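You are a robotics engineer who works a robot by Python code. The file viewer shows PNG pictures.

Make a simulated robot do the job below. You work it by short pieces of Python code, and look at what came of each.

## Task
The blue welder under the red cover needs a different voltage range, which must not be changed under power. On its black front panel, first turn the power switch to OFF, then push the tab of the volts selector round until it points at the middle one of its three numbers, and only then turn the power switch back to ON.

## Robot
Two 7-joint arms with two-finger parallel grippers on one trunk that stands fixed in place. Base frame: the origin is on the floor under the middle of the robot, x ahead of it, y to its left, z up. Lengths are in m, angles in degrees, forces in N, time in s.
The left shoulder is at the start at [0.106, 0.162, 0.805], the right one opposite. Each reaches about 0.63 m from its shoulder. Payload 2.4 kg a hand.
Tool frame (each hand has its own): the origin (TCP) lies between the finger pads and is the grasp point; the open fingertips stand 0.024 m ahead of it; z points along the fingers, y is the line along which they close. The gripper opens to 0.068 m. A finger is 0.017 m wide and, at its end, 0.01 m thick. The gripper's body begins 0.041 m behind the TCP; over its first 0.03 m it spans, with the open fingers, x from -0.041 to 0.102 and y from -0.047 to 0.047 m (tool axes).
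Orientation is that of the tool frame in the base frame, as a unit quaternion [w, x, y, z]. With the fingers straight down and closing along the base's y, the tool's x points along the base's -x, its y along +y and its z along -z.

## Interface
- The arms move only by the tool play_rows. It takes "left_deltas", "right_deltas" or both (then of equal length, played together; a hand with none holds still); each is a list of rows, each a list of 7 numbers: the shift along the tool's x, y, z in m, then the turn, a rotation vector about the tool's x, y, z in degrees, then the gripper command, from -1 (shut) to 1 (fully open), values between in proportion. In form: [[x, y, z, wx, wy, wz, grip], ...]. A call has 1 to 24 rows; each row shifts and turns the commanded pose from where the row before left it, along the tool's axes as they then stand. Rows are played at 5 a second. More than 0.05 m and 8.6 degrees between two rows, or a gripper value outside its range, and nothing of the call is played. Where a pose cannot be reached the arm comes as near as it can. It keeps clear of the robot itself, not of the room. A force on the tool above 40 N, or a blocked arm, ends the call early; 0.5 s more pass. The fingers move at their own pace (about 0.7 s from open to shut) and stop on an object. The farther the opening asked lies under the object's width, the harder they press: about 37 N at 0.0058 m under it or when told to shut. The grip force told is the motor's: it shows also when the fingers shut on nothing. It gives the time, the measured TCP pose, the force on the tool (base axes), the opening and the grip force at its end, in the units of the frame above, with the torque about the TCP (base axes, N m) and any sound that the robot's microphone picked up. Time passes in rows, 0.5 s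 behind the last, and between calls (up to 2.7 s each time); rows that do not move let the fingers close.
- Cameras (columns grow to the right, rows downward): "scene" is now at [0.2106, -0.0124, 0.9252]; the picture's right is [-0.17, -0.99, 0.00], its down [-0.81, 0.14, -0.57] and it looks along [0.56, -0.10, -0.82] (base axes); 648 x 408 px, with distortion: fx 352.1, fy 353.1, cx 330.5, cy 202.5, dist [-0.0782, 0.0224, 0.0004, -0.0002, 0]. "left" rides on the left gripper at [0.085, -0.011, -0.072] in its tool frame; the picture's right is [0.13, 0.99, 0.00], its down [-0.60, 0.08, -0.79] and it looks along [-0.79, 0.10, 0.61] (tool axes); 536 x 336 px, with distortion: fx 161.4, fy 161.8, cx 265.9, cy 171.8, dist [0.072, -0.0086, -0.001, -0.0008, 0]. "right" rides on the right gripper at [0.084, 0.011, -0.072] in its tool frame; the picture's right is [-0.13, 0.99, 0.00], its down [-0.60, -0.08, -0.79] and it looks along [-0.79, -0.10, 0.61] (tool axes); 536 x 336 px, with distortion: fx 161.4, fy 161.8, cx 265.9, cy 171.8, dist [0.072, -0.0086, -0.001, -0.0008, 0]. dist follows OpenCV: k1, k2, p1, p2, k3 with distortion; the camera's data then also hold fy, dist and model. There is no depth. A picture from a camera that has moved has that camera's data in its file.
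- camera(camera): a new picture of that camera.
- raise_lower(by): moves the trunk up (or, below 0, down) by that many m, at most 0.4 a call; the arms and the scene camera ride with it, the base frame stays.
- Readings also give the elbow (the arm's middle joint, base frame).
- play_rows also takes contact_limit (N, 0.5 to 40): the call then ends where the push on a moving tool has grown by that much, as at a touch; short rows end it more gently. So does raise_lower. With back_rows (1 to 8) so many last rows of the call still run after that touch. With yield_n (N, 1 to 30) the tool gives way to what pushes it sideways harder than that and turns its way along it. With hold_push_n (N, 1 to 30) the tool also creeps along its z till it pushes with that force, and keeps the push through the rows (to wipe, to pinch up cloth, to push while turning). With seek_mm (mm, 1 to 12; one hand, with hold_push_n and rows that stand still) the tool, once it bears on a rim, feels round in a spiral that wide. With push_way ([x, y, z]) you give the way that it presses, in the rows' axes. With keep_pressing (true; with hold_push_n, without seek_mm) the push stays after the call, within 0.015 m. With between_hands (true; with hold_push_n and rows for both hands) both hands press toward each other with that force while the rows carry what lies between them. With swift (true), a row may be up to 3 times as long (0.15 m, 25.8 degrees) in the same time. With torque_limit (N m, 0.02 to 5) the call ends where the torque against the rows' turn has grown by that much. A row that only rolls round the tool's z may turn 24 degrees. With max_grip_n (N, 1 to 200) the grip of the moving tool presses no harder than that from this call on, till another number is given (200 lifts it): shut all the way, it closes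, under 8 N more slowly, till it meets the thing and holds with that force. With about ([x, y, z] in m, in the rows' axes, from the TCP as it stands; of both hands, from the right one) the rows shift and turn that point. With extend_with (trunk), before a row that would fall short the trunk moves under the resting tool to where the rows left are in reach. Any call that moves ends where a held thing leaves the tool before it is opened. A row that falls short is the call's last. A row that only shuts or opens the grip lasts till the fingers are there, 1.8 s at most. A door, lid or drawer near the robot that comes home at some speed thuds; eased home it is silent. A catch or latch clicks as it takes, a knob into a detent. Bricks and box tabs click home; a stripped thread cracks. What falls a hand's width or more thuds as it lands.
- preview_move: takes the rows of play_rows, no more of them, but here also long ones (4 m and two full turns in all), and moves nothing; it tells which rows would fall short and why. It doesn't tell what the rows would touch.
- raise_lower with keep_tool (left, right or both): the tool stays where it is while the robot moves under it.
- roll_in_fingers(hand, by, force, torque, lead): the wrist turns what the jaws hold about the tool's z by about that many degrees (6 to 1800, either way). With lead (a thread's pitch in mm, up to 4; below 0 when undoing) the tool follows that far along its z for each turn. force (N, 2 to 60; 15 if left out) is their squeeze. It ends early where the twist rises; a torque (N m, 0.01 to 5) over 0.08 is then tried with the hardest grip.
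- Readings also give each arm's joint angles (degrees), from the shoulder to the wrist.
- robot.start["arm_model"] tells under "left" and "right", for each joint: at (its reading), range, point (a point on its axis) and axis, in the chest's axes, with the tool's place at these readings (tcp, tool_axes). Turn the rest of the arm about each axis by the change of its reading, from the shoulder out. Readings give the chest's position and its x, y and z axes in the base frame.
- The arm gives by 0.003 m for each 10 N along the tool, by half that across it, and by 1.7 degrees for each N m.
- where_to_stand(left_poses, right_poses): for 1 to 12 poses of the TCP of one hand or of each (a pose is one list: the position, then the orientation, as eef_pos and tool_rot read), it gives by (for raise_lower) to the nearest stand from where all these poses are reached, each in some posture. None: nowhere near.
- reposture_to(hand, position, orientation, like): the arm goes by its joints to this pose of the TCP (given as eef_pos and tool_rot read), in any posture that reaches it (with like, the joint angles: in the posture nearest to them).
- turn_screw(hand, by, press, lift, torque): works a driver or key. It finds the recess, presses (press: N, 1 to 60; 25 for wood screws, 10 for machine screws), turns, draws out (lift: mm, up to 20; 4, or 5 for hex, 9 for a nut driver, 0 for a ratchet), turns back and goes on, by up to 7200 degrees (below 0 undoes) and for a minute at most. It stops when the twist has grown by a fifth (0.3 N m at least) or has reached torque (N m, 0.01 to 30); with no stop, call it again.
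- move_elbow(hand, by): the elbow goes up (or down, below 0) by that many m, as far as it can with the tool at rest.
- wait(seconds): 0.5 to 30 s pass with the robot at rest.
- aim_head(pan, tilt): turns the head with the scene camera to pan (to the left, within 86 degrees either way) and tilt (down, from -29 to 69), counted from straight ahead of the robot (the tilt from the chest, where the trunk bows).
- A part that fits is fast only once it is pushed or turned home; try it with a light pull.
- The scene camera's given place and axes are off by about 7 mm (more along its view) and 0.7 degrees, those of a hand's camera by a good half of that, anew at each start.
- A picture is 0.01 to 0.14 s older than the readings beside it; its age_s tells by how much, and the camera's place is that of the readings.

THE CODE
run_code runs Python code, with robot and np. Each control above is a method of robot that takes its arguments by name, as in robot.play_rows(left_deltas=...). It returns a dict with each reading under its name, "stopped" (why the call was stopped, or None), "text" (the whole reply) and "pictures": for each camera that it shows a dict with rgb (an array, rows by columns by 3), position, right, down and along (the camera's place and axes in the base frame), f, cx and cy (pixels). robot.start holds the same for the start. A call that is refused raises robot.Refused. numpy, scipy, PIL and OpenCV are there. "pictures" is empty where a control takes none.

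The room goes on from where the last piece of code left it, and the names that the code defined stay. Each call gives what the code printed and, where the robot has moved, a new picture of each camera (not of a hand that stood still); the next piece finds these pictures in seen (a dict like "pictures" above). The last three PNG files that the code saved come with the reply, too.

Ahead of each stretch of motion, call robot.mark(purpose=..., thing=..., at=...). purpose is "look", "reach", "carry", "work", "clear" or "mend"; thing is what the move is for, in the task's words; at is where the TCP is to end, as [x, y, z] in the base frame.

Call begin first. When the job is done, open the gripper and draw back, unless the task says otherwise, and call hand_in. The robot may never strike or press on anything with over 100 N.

Request:
begin()

```text
The code runs in /workdir/runs/start0.
time_s: 0.0
left_eef_pos: [0.3202, 0.1661, 0.6633]
left_tool_rot: [-0.001, 0.0, 1.0, 0.0]
left_wrist_force: [-0.4, 0.8, -0.6]
left_torque: [-0.04, 0.0, -0.01]
left_finger_gap: 0.0681
left_finger_force: 0.0
left_joint angles: [75.7, 56.6, -42.1, 139.2, 90.2, -115.1, 74.6]
left_elbow: [0.2365, 0.3542, 0.7364]
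right_eef_pos: [0.3372, -0.1088, 0.6821]
right_tool_rot: [-0.001, 0.0, 1.0, -0.002]
right_wrist_force: [-0.9, 0.5, 0.1]
right_torque: [-0.02, 0.01, -0.02]
right_finger_gap: 0.068
right_finger_force: 0.0
right_joint angles: [91.4, 41.8, -55.6, 131.8, 92.7, -115.3, 86.2]
right_elbow: [0.2943, -0.3052, 0.7576]
trunk travel left (down, up): [-0.025, 0.824]
chest position: [0.0919, 0.0, 0.8112]
chest axes: [[0.9325, -0.0003, -0.3613], [0.0002, 1.0, -0.0004], [0.3613, 0.0003, 0.9325]]
head pan, tilt: [-9.6, 55.2]
at 0 s; pictures: scene, right, left
```

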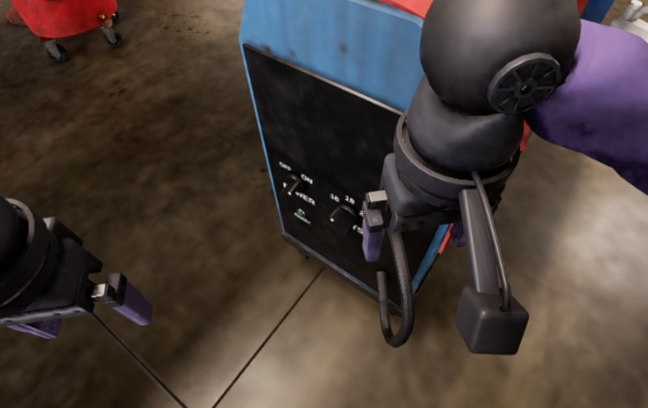

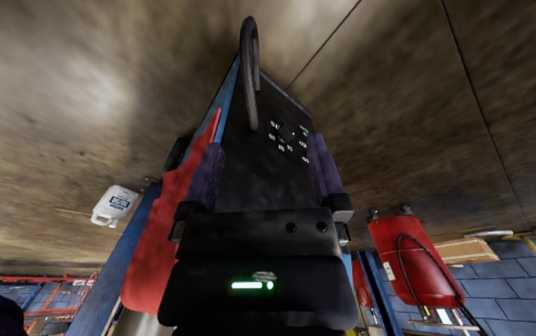

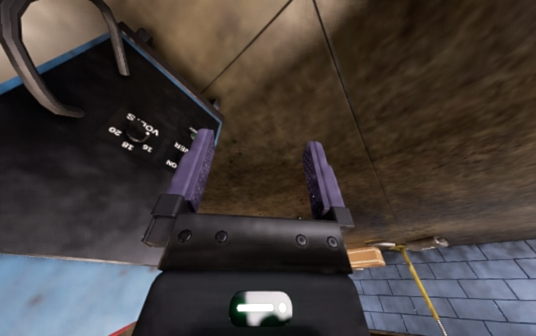

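```python
import numpy as np, cv2
from PIL import Image
S=robot.start
print(S.keys())
for k,v in S.items():
    if k not in('pictures','text'): print(k,v)
for n,p in S['pictures'].items():
    print(n,{k:v for k,v in p.items() if k!='rgb'})
def crop(p,box,s,name):
    im=Image.fromarray(p['rgb']).crop(box)
    im=im.resize((im.width*s,im.height*s),Image.BICUBIC)
    a=np.array(im).astype(float)/255
    a=(a**0.6*255).astype(np.uint8)
    Image.fromarray(a).save(name)
crop(S['pictures']['scene'],(250,130,410,270),6,'a.png')
crop(S['pictures']['left'],(70,70,240,200),6,'b.png')
crop(S['pictures']['right'],(220,70,350,190),7,'c.png')
```

```text
dict_keys(['stopped', 'text', 'time_s', 'left_eef_pos', 'left_tool_rot', 'left_wrist_force', 'left_torque', 'left_finger_gap', 'left_finger_force', 'left_joint angles', 'left_elbow', 'right_eef_pos', 'right_tool_rot', 'right_wrist_force', 'right_torque', 'right_finger_gap', 'right_finger_force', 'right_joint angles', 'right_elbow', 'trunk travel left (down, up)', 'chest position', 'chest axes', 'head pan, tilt', 'pictures', 'arm_model'])
stopped None
time_s 0.0
left_eef_pos [0.3202, 0.1661, 0.6633]
left_tool_rot [-0.001, 0.0, 1.0, 0.0]
left_wrist_force [-0.4, 0.8, -0.6]
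left_torque [-0.04, 0.0, -0.01]
left_finger_gap 0.0681
left_finger_force 0.0
left_joint angles [75.7, 56.6, -42.1, 139.2, 90.2, -115.1, 74.6]
left_elbow [0.2365, 0.3542, 0.7364]
right_eef_pos [0.3372, -0.1088, 0.6821]
right_tool_rot [-0.001, 0.0, 1.0, -0.002]
right_wrist_force [-0.9, 0.5, 0.1]
right_torque [-0.02, 0.01, -0.02]
right_finger_gap 0.068
right_finger_force 0.0
right_joint angles [91.4, 41.8, -55.6, 131.8, 92.7, -115.3, 86.2]
right_elbow [0.2943, -0.3052, 0.7576]
trunk travel left (down, up) [-0.025, 0.824]
chest position [0.0919, 0.0, 0.8112]
chest axes [[0.9325, -0.0003, -0.3613], [0.0002, 1.0, -0.0004], [0.3613, 0.0003, 0.9325]]
head pan, tilt [-9.6, 55.2]
arm_model {'left': {'at': [75.69, 56.59, -42.12, 139.17, 90.19, -115.15, 74.62], 'range': [[-66.0, 170.0], [-23.0, 147.0], [-147.0, 147.0], [2.0, 144.0], [-164.0, 164.0], [-115.0, 115.0], [-172.0, 172.0]], 'point': [[0.0148, 0.1008, -0.0009], [0.0148, 0.1619, -0.0009], [0.0532, 0.2218, -0.0104], [0.1615, 0.3519, -0.0172], [0.1898, 0.2972, 0.0262], [0.2, 0.1661, 0.0986], [0.2201, 0.1662, 0.0475]], 'axis': [[0.0001, -1.0, -0.0004], [0.2409, -0.0003, 0.9706], [-0.5343, -0.8348, 0.1324], [0.4394, -0.4081, -0.8002], [-0.0678, 0.8732, -0.4826], [-0.8972, -0.265, -0.3534], [-0.3663, -0.0008, 0.9305]], 'slides': [False, False, False, False, False, False, False], 'tcp': [0.2608, 0.1663, -0.0558], 'tool_axes': [[-0.9305, 0.0002, -0.3663], [-0.0001, 1.0, 0.0008], [0.3663, 0.0008, -0.9305]]}, 'right': {'at': [91.38, 41.81, -55.57, 131.84, 92.72, -115.28, 86.19], 'range': [[-66.0, 170.0], [-23.0, 147.0], [-147.0, 147.0], [2.0, 144.0], [-164.0, 164.0], [-115.0, 115.0], [-172.0, 172.0]], 'point': [[0.0148, -0.1014, -0.001], [0.0149, -0.1625, -0.001], [0.0683, -0.2104, 0.0006], [0.207, -0.3059, 0.0196], [0.2238, -0.2444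, 0.0598], [0.2087, -0.1089, 0.1227], [0.2289, -0.1089, 0.0715]], 'axis': [[0.0001, -1.0, -0.0004], [0.0305, 0.0004, -0.9995], [0.7451, -0.6666, 0.0225], [-0.4019, -0.4218, 0.8128], [-0.1004, 0.9025, 0.4187], [0.9282, -0.0665, 0.366], [0.3668, -0.0008, -0.9303]], 'slides': [False, False, False, False, False, False, False], 'tcp': [0.2696, -0.109, -0.0318], 'tool_axes': [[-0.9303, 0.0001, -0.3668], [0.0004, 1.0, -0.0007], [0.3668, -0.0008, -0.9303]]}}
scene {'position': array([ 0.2106, -0.0124,  0.9252]), 'right': array([-0.1666, -0.986 ,  0.0014]), 'down': array([-0.813 ,  0.1365, -0.566 ]), 'along': array([ 0.5579, -0.0955, -0.8244]), 'f': 352.1, 'cx': 330.5, 'cy': 202.5, 'fy': 353.1, 'dist': array([-0.0782,  0.0224,  0.0004, -0.0002,  0.    ]), 'model': 'radial', 'age_s': 0.05}
right {'position': array([ 0.2521, -0.0969,  0.754 ]), 'right': array([ 0.1298,  0.9916, -0.0011]), 'down': array([ 0.604 , -0.0782,  0.7932]), 'along': array([ 0.7864, -0.1035, -0.6091]), 'f': 161.4, 'cx': 265.9, 'cy': 171.8, 'fy': 161.8, 'dist': array([ 0.072 , -0.0086, -0.001 , -0.0008,  0.    ]), 'model': 'radial', 'age_s': 0.031}
left {'position': array([0.2358, 0.1539, 0.7353]), 'right': array([-1.292e-01,  9.916e-01, -5.000e-04]), 'down': array([0.6052, 0.0793, 0.7922]), 'along': array([ 0.7855,  0.1021, -0.6103]), 'f': 161.4, 'cx': 265.9, 'cy': 171.8, 'fy': 161.8, 'dist': array([ 0.072 , -0.0086, -0.001 , -0.0008,  0.    ]), 'model': 'radial', 'age_s': 0.048}
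at 0 s; pictures: a.png, b.png, c.png
```

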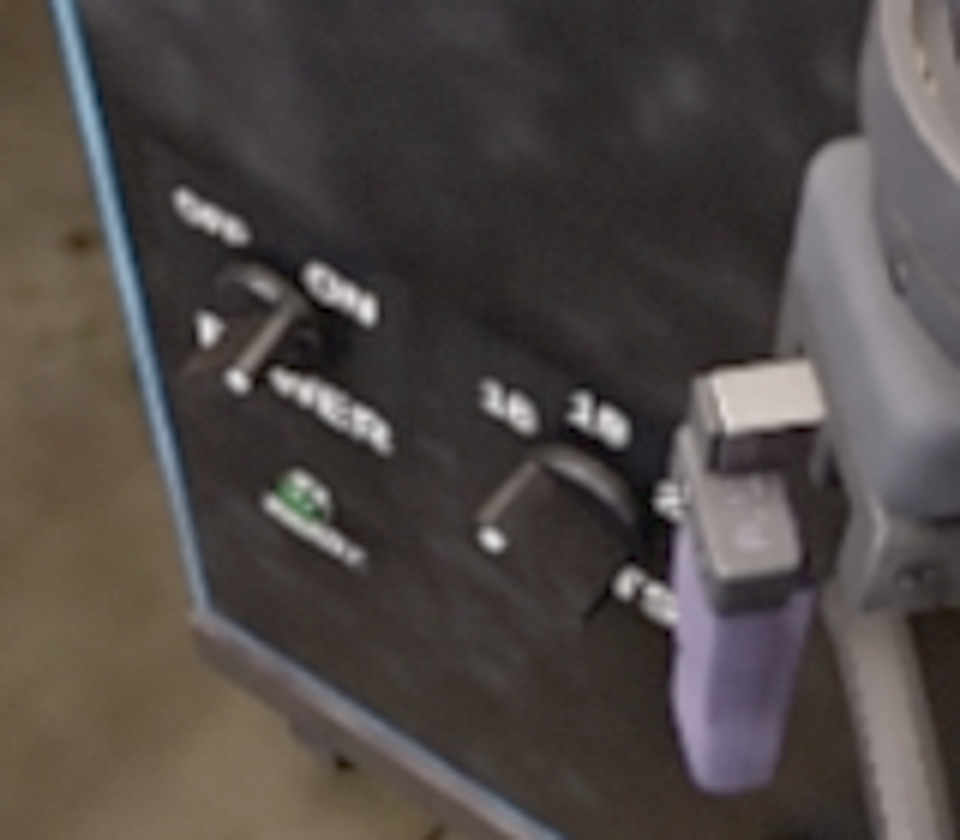

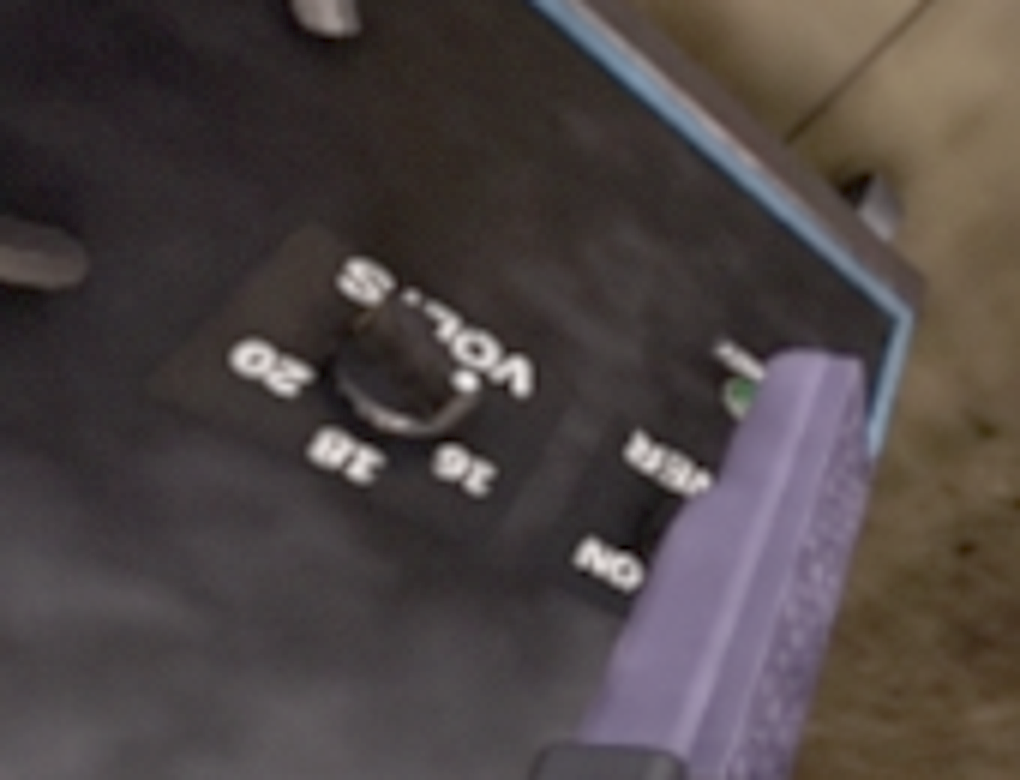

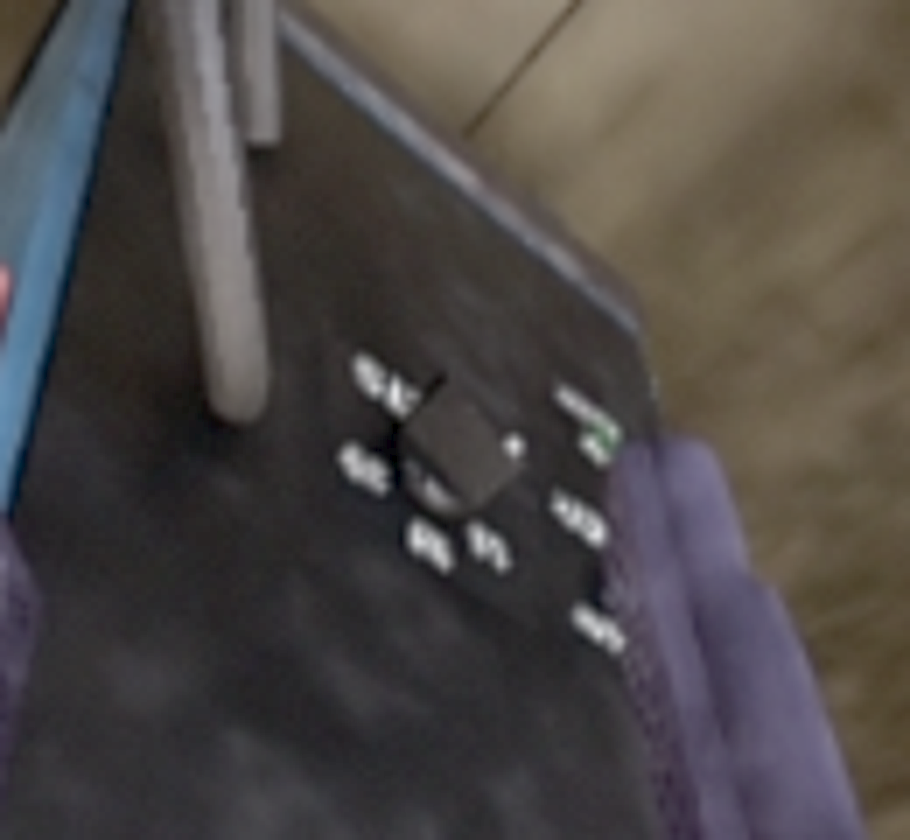

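```python
def ray(p,u,v):
    K=np.array([[p['f'],0,p['cx']],[0,p['fy'],p['cy']],[0,0,1]])
    x=cv2.undistortPointsIter(np.array([[[u,v]]],float),K,np.array(p['dist'],float),None,None,(3,100,1e-9))[0,0]
    d=x[0]*np.array(p['right'])+x[1]*np.array(p['down'])+np.array(p['along'])
    return np.array(p['position']),d/np.linalg.norm(d)
def proj(p,X):
    K=np.array([[p['f'],0,p['cx']],[0,p['fy'],p['cy']],[0,0,1]])
    R=np.array([p['right'],p['down'],p['along']])
    Xc=(np.atleast_2d(X)-p['position'])@R.T
    return cv2.projectPoints(Xc,np.zeros(3),np.zeros(3),K,np.array(p['dist'],float))[0][:,0]
def tri(rs):
    A=np.zeros((3,3));b=np.zeros(3)
    for o,d in rs:
        M=np.eye(3)-np.outer(d,d);A+=M;b+=M@o
    X=np.linalg.solve(A,b)
    return X,[round(float(np.linalg.norm(np.cross(X-o,d))),4) for o,d in rs]
P0=S['pictures']
def un(o,s,uv): return (o[0]+uv[0]/s-.5,o[1]+uv[1]/s-.5)
sc={'16':(508,408),'18':(598,420),'ON':(340,293),'OFF':(211,218),'vdot':(492,539),'pdot':(238,381),'lamp':(303,497),'corner':(205,607)}
lf={'16':(464,470),'18':(346,456),'20':(270,367),'ON':(609,564),'vdot':(465,380),'lamp':(742,396),'corner':(905,318)}
rt={'16':(490,546),'18':(431,545),'20':(364,469),'ON':(598,628),'vdot':(514,444),'lamp':(603,440),'corner':(640,330)}
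T={}
for k in ['16','18','20','ON','vdot','lamp','corner']:
    rs=[]
    if k in sc: rs.append(ray(P0['scene'],*un((250,130),6,sc[k])))
    if k in lf: rs.append(ray(P0['left'],*un((70,70),6,lf[k])))
    if k in rt: rs.append(ray(P0['right'],*un((220,70),7,rt[k])))
    X,e=tri(rs);T[k]=X;print(k,X.round(4),e)
for n in P0:
    a=P0[n]['rgb'].astype(float)/255
    Image.fromarray((a**0.6*255).astype(np.uint8)).resize((a.shape[1]*2,a.shape[0]*2),Image.BICUBIC).save(n+'.png')
```

```text
16 [ 0.531  -0.0747  0.4668] [0.0022, 0.0009, 0.0027]
18 [ 0.5112 -0.0947  0.484 ] [0.0023, 0.0011, 0.0028]
20 [ 0.4935 -0.1163  0.4651] [0.0019, 0.0019]
ON [ 0.5716 -0.036   0.4734] [0.0028, 0.0009, 0.0029]
vdot [ 0.4984 -0.0653  0.4545] [0.0023, 0.0013, 0.0026]
lamp [ 0.5837 -0.018   0.3547] [0.0013, 0.0028, 0.0027]
corner [0.6439 0.0274 0.1957] [0.0013, 0.0011, 0.0022]
at 0 s; pictures: scene.png, right.png, left.png
```

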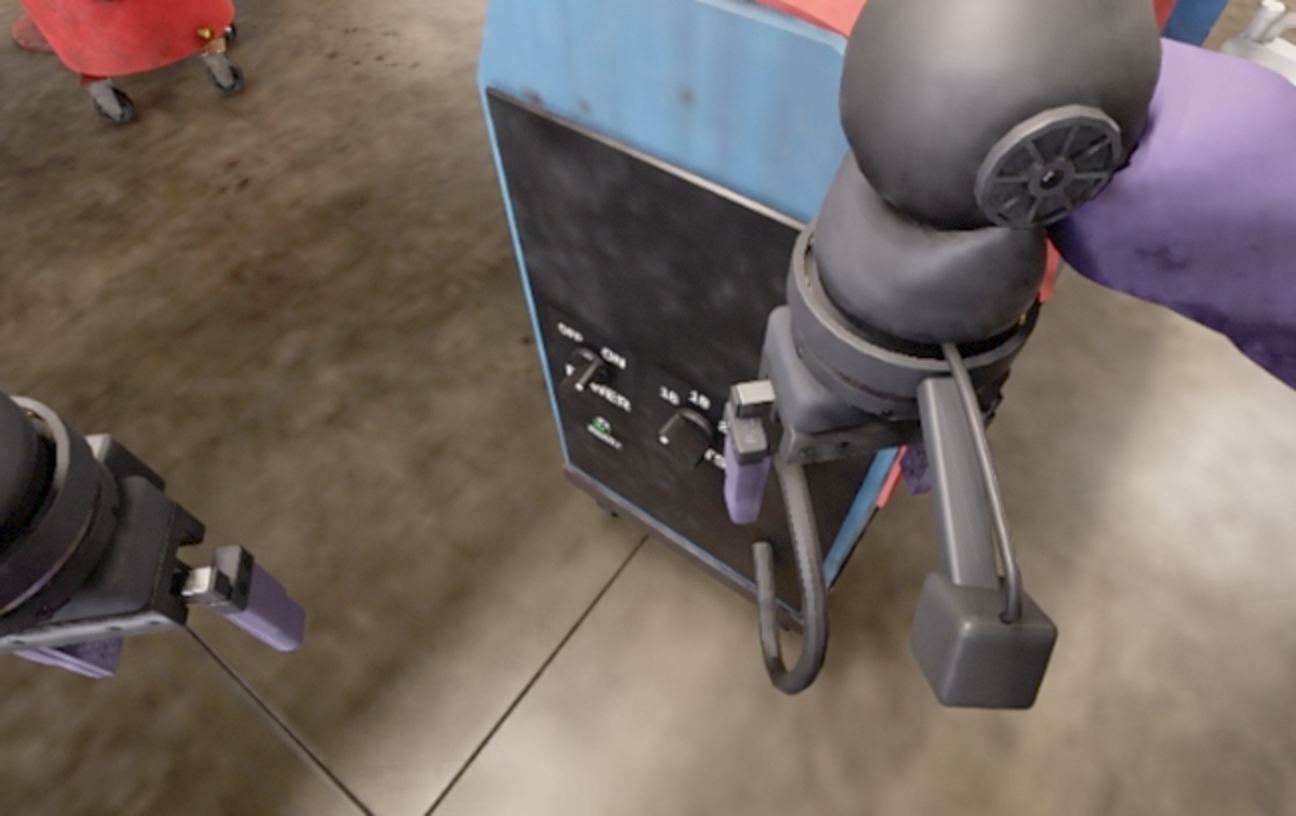

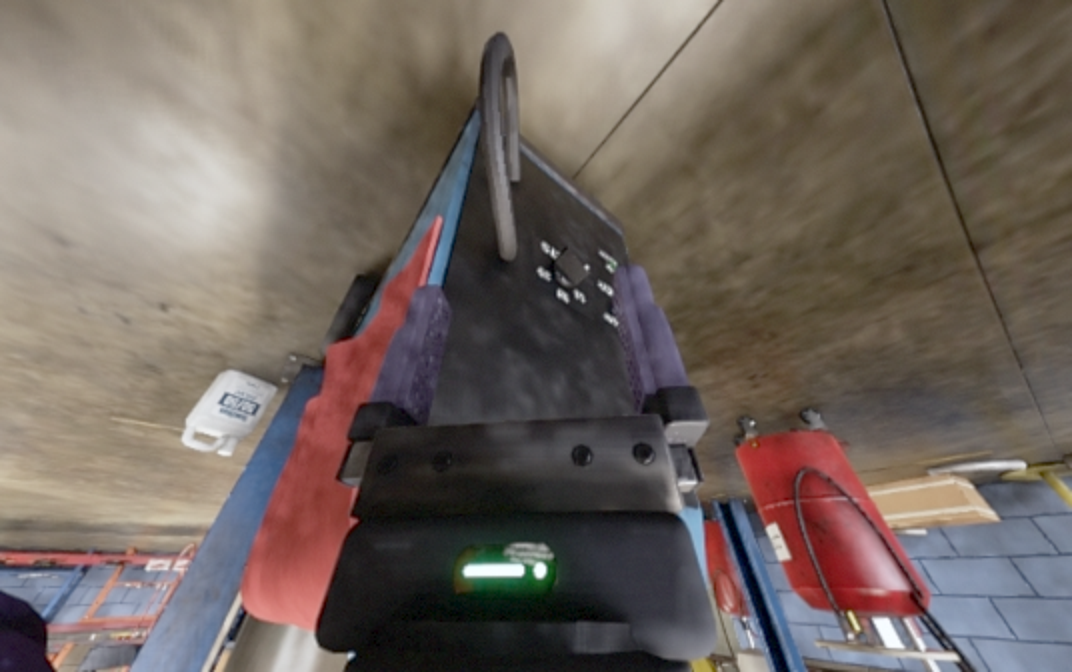

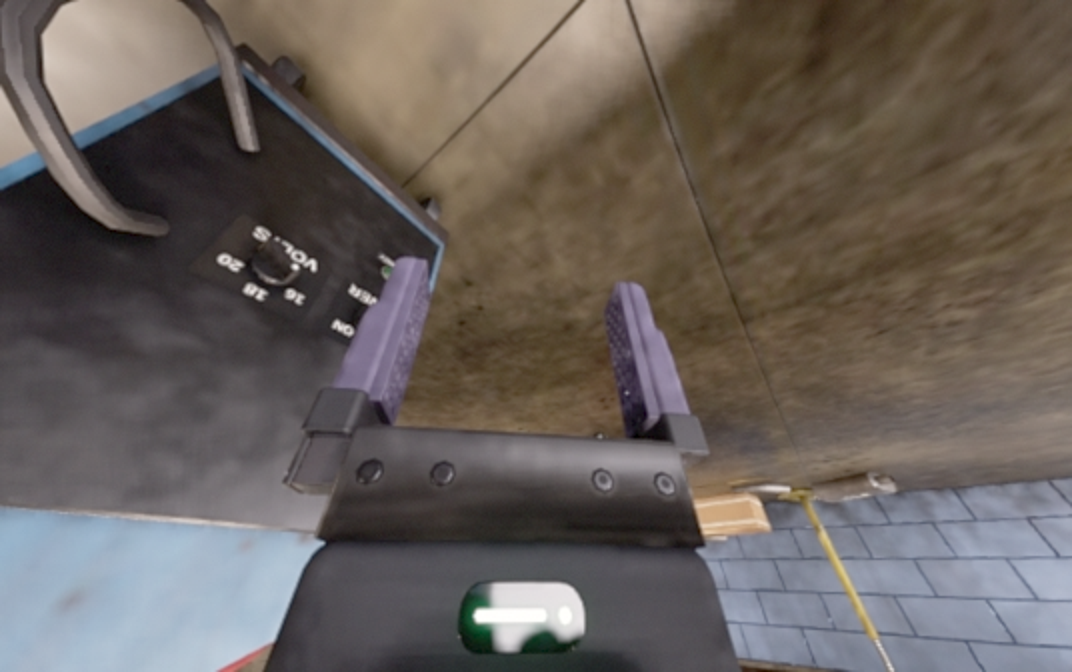

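```python
from scipy.spatial.transform import Rotation as Rot
pts=np.array([T[k] for k in ['16','18','20','ON','lamp','corner']])
c=pts.mean(0);u,s,vt=np.linalg.svd(pts-c);print(vt[2],s)
u,s,vt=np.linalg.svd((pts-c)[:,:2]);print(vt, np.degrees(np.arctan2(vt[0,1],vt[0,0])))
# more points
ex={'cab_top':[('left',(160,226)),('right',(507,257))],'cab_low':[('scene',(762,545)),('left',(250,150)),('right',(514,180))],
'cornerR':[('scene',(806,615)),('left',(232,65))]}
for k,l in ex.items():
    print(k,tri([ray(P0[n],*un((0,0),2,uv)) for n,uv in l]))
ang=np.radians(44.5)
def frame(ang):
    e_r=-np.array([np.cos(ang),np.sin(ang),0]) # right as seen from the front
    e_u=np.array([0,0,1.]); e_n=np.cross(e_r,e_u) # out of the panel
    return e_r,e_u,e_n
e_r,e_u,e_n=frame(ang);print(e_r,e_n)
O=pts[:4].mean(0)
def rect(p,O,w=(-.12,.12),h=(-.13,.06),d=0,res=4000,g=0.5):
    a=np.arange(w[0],w[1],1/res);b=np.arange(h[1],h[0],-1/res)
    A,B=np.meshgrid(a,b)
    X=O+A[...,None]*e_r+B[...,None]*e_u+d*e_n
    uv=proj(p,X.reshape(-1,3)).reshape(A.shape+(2,)).astype(np.float32)
    im=cv2.remap(p['rgb'],uv[...,0],uv[...,1],cv2.INTER_CUBIC)
    return ((im/255.)**g*255).astype(np.uint8)
Image.fromarray(rect(P0['scene'],O)).save('a.png')
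Image.fromarray(rect(P0['left'],O)).save('b.png')
for k in T: print(k,[(round(float((T[k]-O)@e),4)) for e in (e_r,e_u,e_n)])
print(O)
```

```text
[ 0.72133353 -0.69190923  0.03065232] [0.29792861 0.07310345 0.00609001]
[[ 0.72016755  0.69380019]
 [-0.69380019  0.72016755]] 43.93168470432095
cab_top (array([ 0.46380644, -0.15364128,  0.46337924]), [0.0041, 0.0041])
cab_low (array([ 0.45742862, -0.14949124,  0.31307372]), [0.0025, 0.0014, 0.0038])
cornerR (array([ 0.41885648, -0.20403073,  0.1884336 ]), [0.0001, 0.0001])
[-0.71325045 -0.70090926 -0.        ] [-0.70090926  0.71325045  0.        ]
16 [-0.007, -0.0055, 0.0012]
18 [0.0212, 0.0117, 0.0007]
20 [0.0489, -0.0072, -0.0022]
ON [-0.0631, 0.001, 0.0003]
vdot [0.0097, -0.0179, 0.0307]
lamp [-0.0843, -0.1177, 0.0047]
corner [-0.1591, -0.2766, -0.0052]
[ 0.526825   -0.08040762  0.47232227]
at 0 s; pictures: a.png, b.png
```

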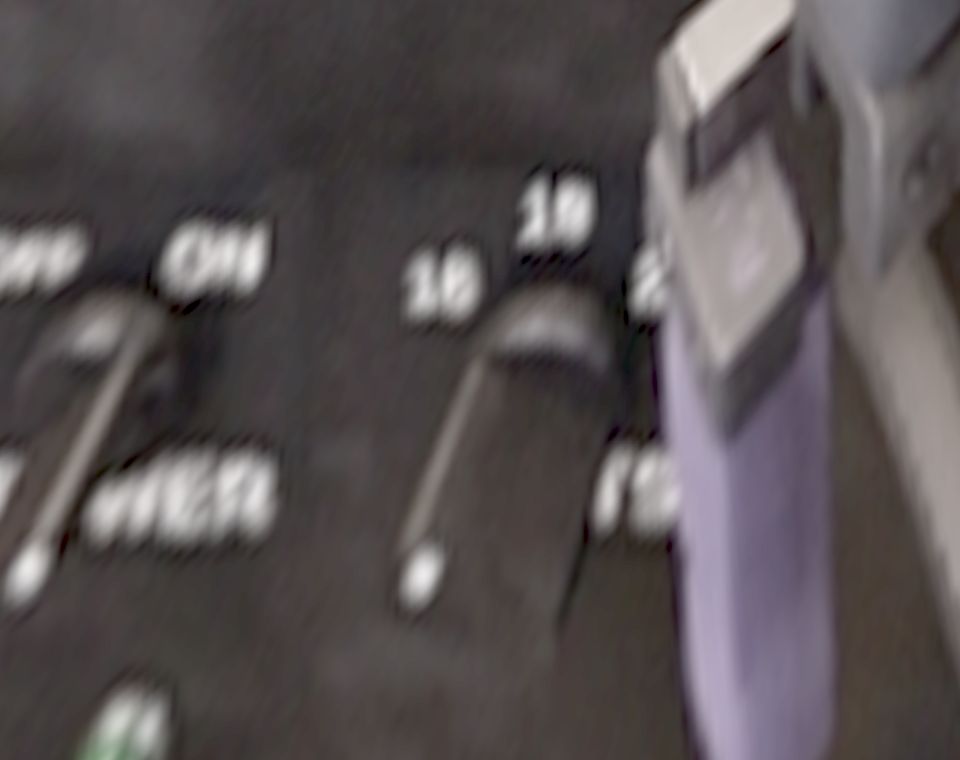

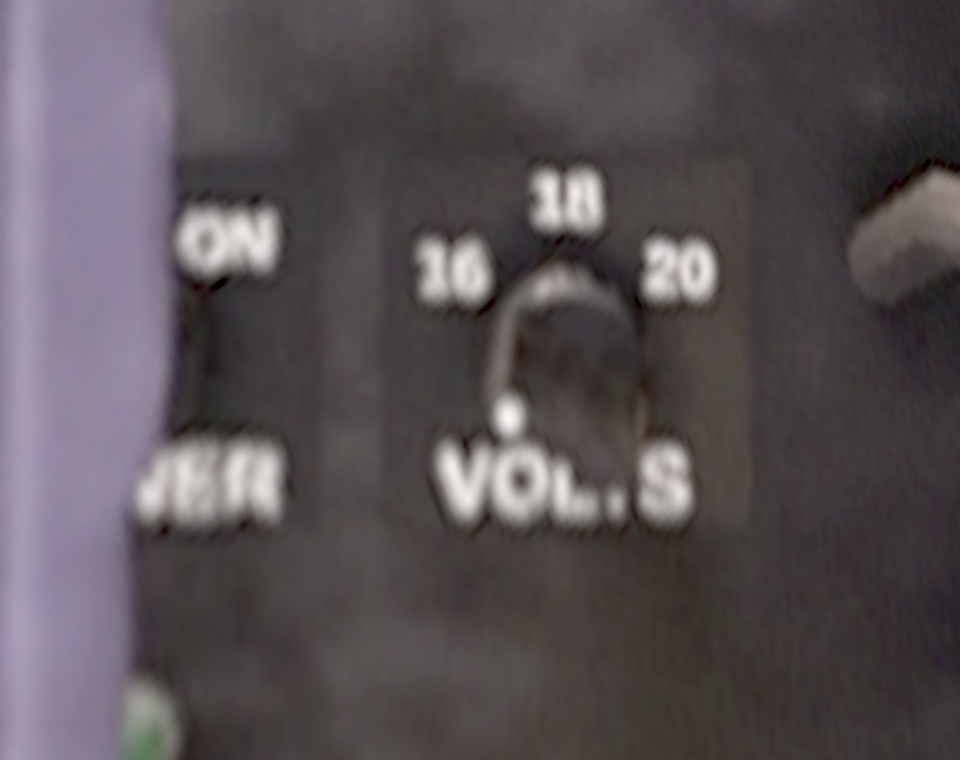

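```python
ang=np.radians(44.0); e_r,e_u,e_n=frame(ang)
def W(r,u,n): return O+r*e_r+u*e_u+n*e_n
def Rtool(th,flip=False,tilt=0):
    # th: pointer angle, clockwise from up as seen from the front; tool x along pointer (camera on pointer side)
    t=np.radians(th); x=np.cos(t)*e_u+np.sin(t)*e_r
    if flip:x=-x
    z=-e_n; y=np.cross(z,x)
    R=np.array([x,y,z]).T
    return Rot.from_rotvec(-np.radians(tilt)*e_r).as_matrix()@R
def q_of(R):
    q=Rot.from_matrix(R).as_quat();return [q[3],q[0],q[1],q[2]]
def R_of(q): return Rot.from_quat([q[1],q[2],q[3],q[0]]).as_matrix()
pw=(-0.091,-0.0237); vo=(0.0217,-0.0237)
for flip in (False,True):
    poses=[list(W(*pw,0.04))+q_of(Rtool(a,flip)) for a in (45,0,-45)]+[list(W(*vo,0.04))+q_of(Rtool(a,flip)) for a in (-60,0)]
    r=robot.where_to_stand(left_poses=[[float(x) for x in p] for p in poses]);print(flip,r['text'])
am=S['arm_model']['left']
def fk(q,st):
    Cp=np.array(st['chest position']);CR=np.array(st['chest axes']).T
    R=np.eye(3);t=np.zeros(3);J=[]
    for i in range(7):
        a=np.array(am['axis'][i]);p=np.array(am['point'][i])
        J.append(Cp+CR@(R@p+t))
        Ri=Rot.from_rotvec(a/np.linalg.norm(a)*np.radians(q[i]-am['at'][i])).as_matrix()
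        t=R@(p-Ri@p)+t;R=R@Ri
    return Cp+CR@(R@np.array(am['tcp'])+t),CR@R@np.array(am['tool_axes']).T,np.array(J)
print(fk(am['at'],S))
from scipy.optimize import least_squares
def ik(p,R,q0,st):
    lo,hi=np.array(am['range']).T
    def f(q):
        a,b,_=fk(q,st)
        return np.r_[(a-p)*1000,Rot.from_matrix(b.T@R).as_rotvec()*200,(q-q0)*0.01]
    s=least_squares(f,np.clip(q0,lo+.1,hi-.1),bounds=(lo,hi));return s.x,np.linalg.norm(s.fun[:3]),np.linalg.norm(s.fun[3:6])/200*57.3
for flip in (False,True):
  for j7 in (-100,75):
    q=np.array([60,30,-40,60,90,-20,j7],float)
    for k,a in ((pw,45),(pw,-45),(vo,-60),(vo,0)):
        q,e1,e2=ik(W(*k,0.04),Rtool(a,flip),q,S);print(flip,a,q.round(0),round(e1,1),round(e2,1),fk(q,S)[2][3].round(3))
```

```text
False by: None
True by: None
(array([0.31496872, 0.16620502, 0.66487294]), array([[-1.00003540e+00,  3.95790000e-04,  5.38526000e-03],
       [ 3.69260000e-04,  1.00000027e+00,  4.10960000e-04],
       [-5.38518000e-03,  3.82130000e-04, -1.00003576e+00]]), array([[0.10539599, 0.10079529, 0.80497319],
       [0.10540821, 0.16189529, 0.80494875],
       [0.13779584, 0.22178092, 0.78219212],
       [0.23635477, 0.35184639, 0.73667029],
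       [0.278414  , 0.29715092, 0.76693788],
       [0.3140574 , 0.16606958, 0.83081806],
       [0.31433824, 0.16614822, 0.77590514]]))
False 45 [  54.   -9.   21.   26.  -90.   51. -172.] 24.4 5.4 [0.257 0.135 0.62 ]
False -45 [ 59.  -5.   7.  13. -66.  50. -95.] 22.8 4.3 [0.273 0.144 0.634]
False -60 [ 41. -15.   3.  33. -66.  46. -83.] 0.0 0.0 [0.21  0.1   0.597]
False 0 [  41.  -16.    7.   33.  -70.   47. -143.] 0.0 0.0 [0.209 0.098 0.598]
False 45 [ 59.  -3.  -8.  13. 129. -49.  -6.] 22.9 4.3 [0.273 0.144 0.634]
False -45 [ 59.  -3.  -9.  13. 131. -48.  84.] 22.9 4.3 [0.274 0.144 0.634]
False -60 [ 41. -11. -13.  33. 132. -42.  93.] 0.0 0.0 [0.212 0.111 0.595]
False 0 [ 41. -12.  -7.  33. 125. -44.  35.] 0.0 0.0 [0.211 0.107 0.596]
True 45 [  54.   -9.   22.   26.   90.  -51. -172.] 24.5 5.4 [0.257 0.135 0.62 ]
True -45 [ 60.  -7.  29.  13.  91. -53. -94.] 22.9 4.3 [0.273 0.144 0.634]
True -60 [  56.  -14.   35.    2.   97.  -56. -101.] 3.2 0.6 [0.26  0.117 0.626]
True 0 [  43.  -22.   27.   33.   89.  -54. -141.] 0.0 0.0 [0.212 0.085 0.604]
True 45 [ 64.   2. -76.  13.  24.  47. -16.] 22.8 4.3 [0.274 0.144 0.634]
True -45 [ 64.   2. -81.  13.  30.  47.  73.] 22.8 4.3 [0.274 0.144 0.634]
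True -60 [ 53.   1. -75.  33.  36.  40.  65.] 0.0 0.0 [0.239 0.142 0.606]
True 0 [ 51.   1. -66.  33.  24.  39.   9.] 0.0 0.0 [0.234 0.14  0.603]
at 0 s; pictures: scene
```

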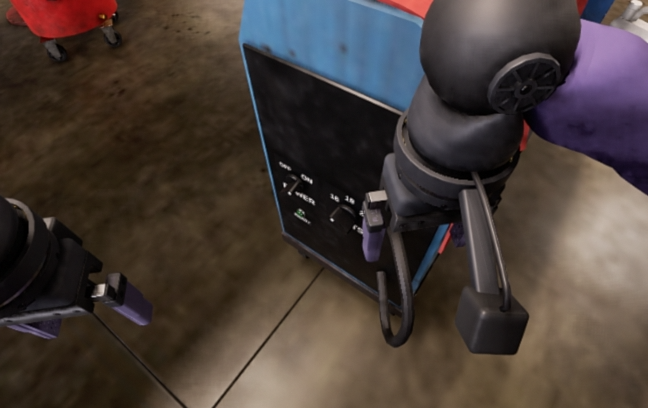

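```python
sh=np.array([0.106,0.162,0.805])
def Rlean(th,lean,flip=False,az=35):
    # wrist leaned by 'lean' deg toward azimuth az (cw from up, seen from front)
    a=np.radians(az); d=np.cos(a)*e_u+np.sin(a)*e_r
    ax=np.cross(e_n,d)
    return Rot.from_rotvec(np.radians(lean)*ax).as_matrix()@Rtool(th,flip)
def pose(p,R): return [float(x) for x in list(p)+q_of(R)]
for lean in (0,4,8,12,16,20):
    out=[]
    for flip in (False,True):
        for a in (45,0,-45):
            R=Rlean(a,lean,flip); p=W(*pw,0.018)-0.024*R[:,2]
            out.append(robot.where_to_stand(left_poses=[pose(p,R)])['text'])
    print(lean,out)
for flip in (False,True):
    print([robot.where_to_stand(left_poses=[pose(W(*vo,0.042),Rtool(a,flip))])['text'] for a in (-60,0)])
```

```text
0 ['by: None', 'by: None', 'by: None', 'by: None', 'by: None', 'by: None']
4 ['by: None', 'by: None', 'by: None', 'by: None', 'by: None', 'by: None']
8 ['by: None', 'by: None', 'by: None', 'by: None', 'by: None', 'by: None']
12 ['by: None', 'by: None', 'by: None', 'by: None', 'by: None', 'by: None']
16 ['by: None', 'by: None', 'by: None', 'by: None', 'by: None', 'by: None']
20 ['by: None', 'by: None', 'by: None', 'by: None', 'by: None', 'by: None']
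['by: None', 'by: None']
['by: None', 'by: None']
at 0 s; pictures: scene
```

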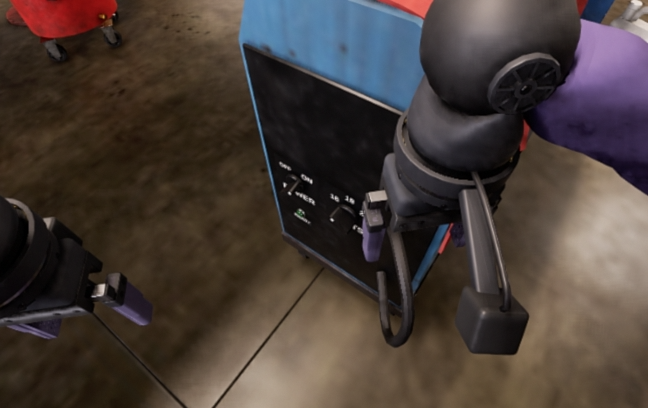

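```python
print(robot.where_to_stand(left_poses=[S['left_eef_pos']+S['left_tool_rot']])['text'])
cur=S
def rows_to(p0,R0,p1,R1,grip,n=None,step=0.045,astep=8.0):
    rv=Rot.from_matrix(R0.T@R1).as_rotvec()
    if n is None: n=int(max(1,np.ceil(np.linalg.norm(p1-p0)/step),np.ceil(np.degrees(np.linalg.norm(rv))/astep)))
    rows=[];R=R0
    for i in range(n):
        rows.append([float(x) for x in list(R.T@(p1-p0)/n)+list(np.degrees(rv)/n)+[grip]])
        R=R@Rot.from_rotvec(rv/n).as_matrix()
    return rows
pL=np.array(S['left_eef_pos']);RL=R_of(S['left_tool_rot'])
for name,k,a in (('volts',vo,0),('power',pw,0)):
  for flip in (False,True):
    for lean in (0,15,30):
        R=Rlean(a,lean,flip);p=W(*k,0.018)-0.024*R[:,2]
        r=robot.preview_move(left_deltas=rows_to(pL,RL,p,R,1,n=1));print(name,flip,lean,r['text'])
```

```text
by: 0.0
volts False 0 every row is in reach
volts False 15 every row is in reach
volts False 30 every row is in reach
volts True 0 every row is in reach
volts True 15 every row is in reach
volts True 30 every row is in reach
power False 0 left hand would fall short: row 1 (row 1: the arm is stretched; short by 0.038 m and 15.0 degrees; no clear posture reaches the last pose from here; with extend_with the robot looks for a place from which the rows are in reach)
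power False 15 every row is in reach
power False 30 every row is in reach
power True 0 left hand would fall short: row 1 (row 1: the arm is stretched; short by 0.02 m and 5.0 degrees; no clear posture reaches the last pose from here; with extend_with the robot looks for a place from which the rows are in reach)
power True 15 every row is in reach
power True 30 every row is in reach
at 0 s; pictures: scene
```

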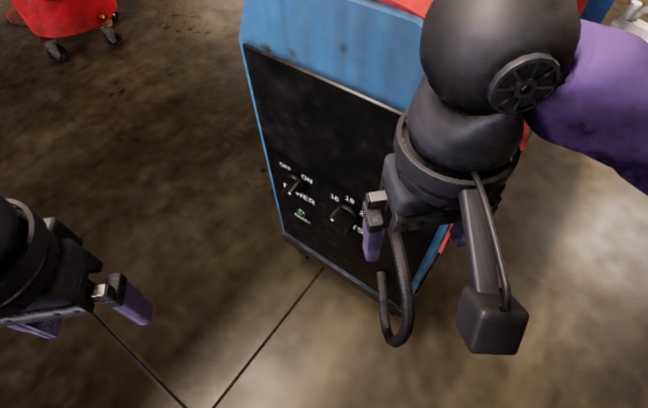

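```python
def seq_rows(p0,R0,poses,grip=1,n=1):
    rows=[]
    for p,R in poses:
        rows+=rows_to(p0,R0,p,R,grip,n=n);p0,R0=p,R
    return rows
def kp(k,a,lean,flip,tip=0.018,az=35):
    R=Rlean(a,lean,flip,az);return W(*k,tip)-0.024*R[:,2],R
for flip in (False,True):
    for lean in (6,9,12,15,18):
        ps=[kp(pw,45,lean,flip,0.07)]+[kp(pw,a,lean,flip) for a in (45,15,-15,-45)]
        r=robot.preview_move(left_deltas=seq_rows(pL,RL,ps));print(flip,lean,r['text'])
print(r.keys())
```

```text
False 6 left hand would fall short: row 2, 3, 4, 5 (row 2: the arm is stretched; short by 0.025 m and 0.0 degrees; no clear posture reaches the last pose from here; with extend_with the robot looks for a place from which the rows are in reach)
False 9 left hand would fall short: row 2, 3, 4, 5 (row 2: the arm is stretched; short by 0.009 m and 0.0 degrees; no clear posture reaches the last pose from here; with extend_with the robot looks for a place from which the rows are in reach)
False 12 every row is in reach
False 15 every row is in reach
False 18 every row is in reach
True 6 left hand would fall short: row 2, 3, 4, 5 (row 2: the arm is stretched; short by 0.025 m and 0.0 degrees; no clear posture reaches the last pose from here; with extend_with the robot looks for a place from which the rows are in reach)
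True 9 left hand would fall short: row 2, 3, 4, 5 (row 2: the arm is stretched; short by 0.009 m and 0.0 degrees; no clear posture reaches the last pose from here; with extend_with the robot looks for a place from which the rows are in reach)
True 12 every row is in reach
True 15 every row is in reach
True 18 every row is in reach
dict_keys(['stopped', 'text', 'every row is in reach', 'pictures'])
at 0 s; pictures: scene
```

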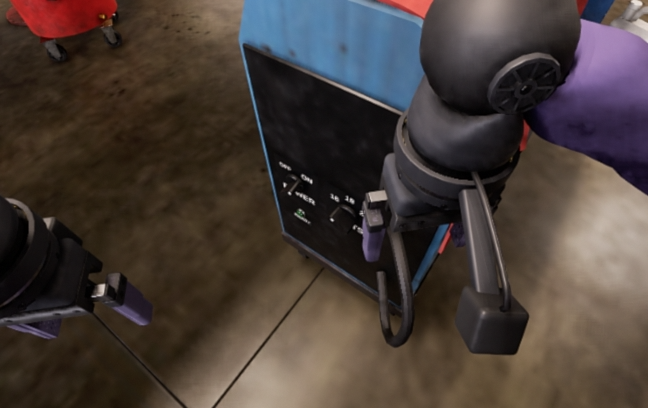

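```python
robot.mark(purpose='reach',thing='power switch',at=[0.3202,0.1661,0.6383])
cur=robot.raise_lower(by=-0.025,contact_limit=12)
print(cur['text'])
```

```text
time_s: 2.2
left_eef_pos: [0.3199, 0.1668, 0.639]
left_tool_rot: [-0.001, 0.0, 1.0, 0.0]
left_wrist_force: [0.8, 0.0, 0.3]
left_torque: [-0.02, -0.02, 0.02]
left_finger_gap: 0.0681
left_finger_force: 0.1
left_joint angles: [76.9, 57.2, -41.3, 141.0, 91.2, -115.1, 75.9]
left_elbow: [0.24, 0.353, 0.7106]
right_eef_pos: [0.3371, -0.1092, 0.6563]
right_tool_rot: [-0.001, 0.0, 1.0, -0.002]
right_wrist_force: [-0.2, 0.4, 0.0]
right_torque: [0.01, 0.02, 0.02]
right_finger_gap: 0.068
right_finger_force: 0.0
right_joint angles: [92.8, 42.0, -55.2, 133.6, 93.5, -115.4, 87.9]
right_elbow: [0.2989, -0.3047, 0.7329]
trunk travel left (down, up): [0.0, 0.85]
chest position: [0.0996, 0.0005, 0.7874]
chest axes: [[0.9211, -0.0002, -0.3894], [0.0, 1.0, -0.0004], [0.3894, 0.0004, 0.9211]]
head pan, tilt: [-9.6, 55.2]
at 2 s; pictures: scene, right, left
```

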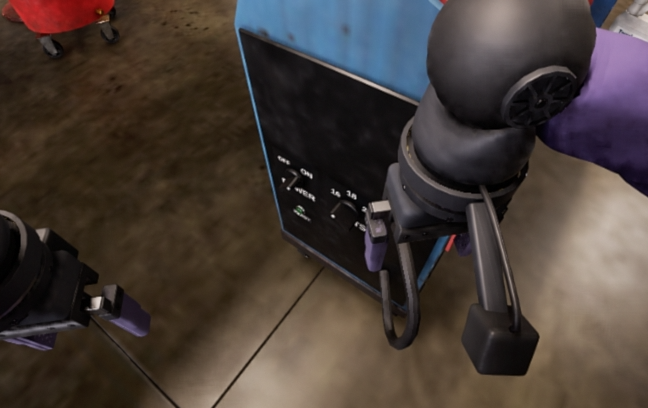

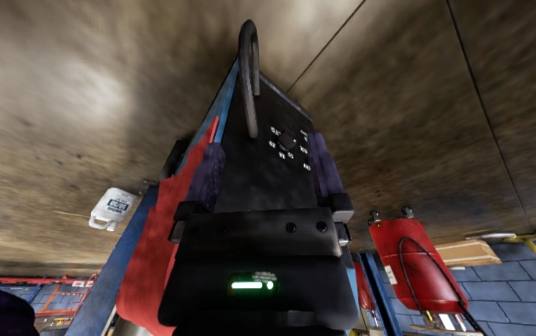

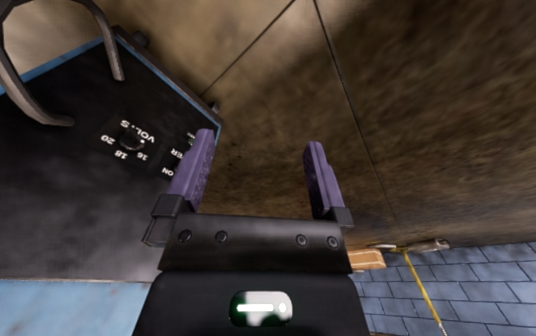

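```python
P1=dict(seen)
pL=np.array(cur['left_eef_pos']);RL=R_of(cur['left_tool_rot'])
for lean in (0,2,4,6,8):
    ps=[kp(pw,45,lean,False,0.07)]+[kp(pw,a,lean,False,0.017) for a in (45,15,-15,-48)]
    r=robot.preview_move(left_deltas=seq_rows(pL,RL,ps));print(lean,r['text'])
p,R=kp(pw,45,5,False,0.07)
rows=rows_to(pL,RL,p,R,0)
print(len(rows),p,robot.preview_move(left_deltas=rows)['text'])
```

```text
0 left hand would fall short: row 2, 3, 4, 5 (row 2: the arm is stretched; short by 0.014 m and 0.0 degrees; no clear posture reaches the last pose from here; it does with the tool turned by [16.0, 15.0, 20.0] degrees about the base axes; with extend_with the robot looks for a place from which the rows are in reach)
2 left hand would fall short: row 3, 4, 5 (row 3: the arm is stretched; short by 0.002 m and 26.0 degrees; no clear posture reaches the last pose from here; it does with the tool turned by [16.0, 15.0, 20.0] degrees about the base axes; with extend_with the robot looks for a place from which the rows are in reach)
4 every row is in reach
6 every row is in reach
8 every row is in reach
15 [0.52618743 0.04952511 0.45033573] every row is in reach
at 2 s; pictures: scene
```

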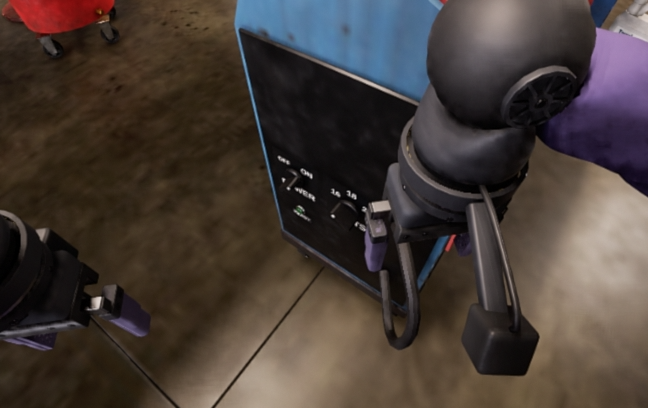

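```python
p,R=kp(pw,45,6,False,0.07)
robot.mark(purpose='reach',thing='power switch',at=[float(x) for x in p])
cur=robot.play_rows(left_deltas=rows_to(pL,RL,p,R,0))
print(cur['text'])
cmd=(p,R)
print(p,q_of(R))
```

```text
time_s: 6.4
left_eef_pos: [0.5266, 0.0507, 0.4499]
left_tool_rot: [-0.015, 0.531, -0.51, 0.676]
left_wrist_force: [-0.1, 0.4, 0.5]
left_torque: [0.01, -0.02, -0.03]
left_finger_gap: 0.0338
left_finger_force: 0.0
left_joint angles: [37.6, 6.8, -12.5, 59.0, 116.5, -36.6, 21.2]
left_elbow: [0.2012, 0.1829, 0.5547]
right_eef_pos: [0.3371, -0.1097, 0.6561]
right_tool_rot: [-0.001, 0.0, 1.0, -0.002]
right_wrist_force: [0.4, 0.0, -0.4]
right_torque: [0.01, 0.03, 0.03]
right_finger_gap: 0.068
right_finger_force: 0.0
right_joint angles: [92.9, 42.0, -55.2, 133.6, 93.6, -115.4, 88.0]
right_elbow: [0.301, -0.3055, 0.7285]
left joints allow a turn about the tool's z of: [190.0, -170.0]
trunk travel left (down, up): [0.0, 0.85]
chest position: [0.0984, -0.0011, 0.7862]
chest axes: [[0.9209, 0.0001, -0.3899], [0.0, 1.0, 0.0004], [0.3899, -0.0003, 0.9209]]
head pan, tilt: [-9.6, 55.2]
[0.52604329 0.0493301  0.45067727] [np.float64(-0.015328002058685272), np.float64(0.5313258890474581), np.float64(-0.5103970531007901), np.float64(0.6759827661759185)]
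at 6 s; pictures: scene, left
```

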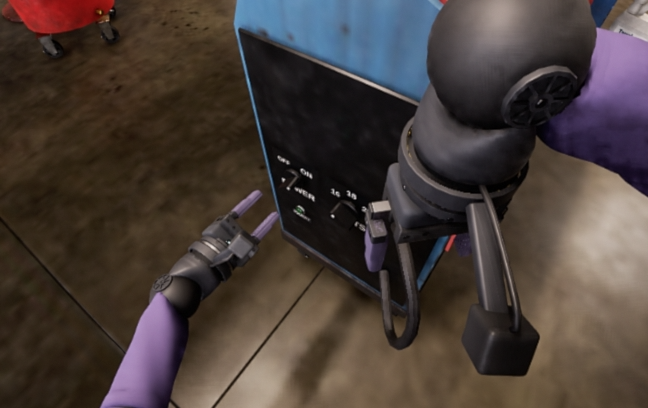

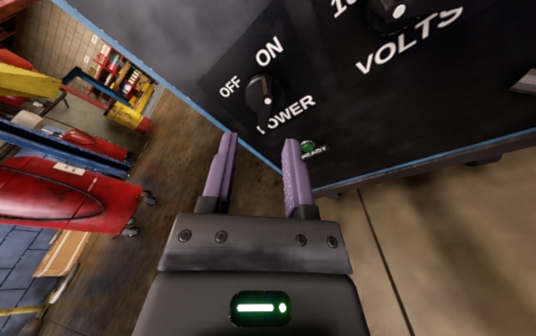

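```python
P2=dict(seen)
crop(P2['left'],(205,20,345,170),7,'a.png')
Image.fromarray(rect(P2['left'],O,w=(-.15,.09),h=(-.13,.04))).save('b.png')
crop(P2['scene'],(220,140,380,260),7,'c.png')
```

```text
at 6 s; pictures: a.png, b.png, c.png
```

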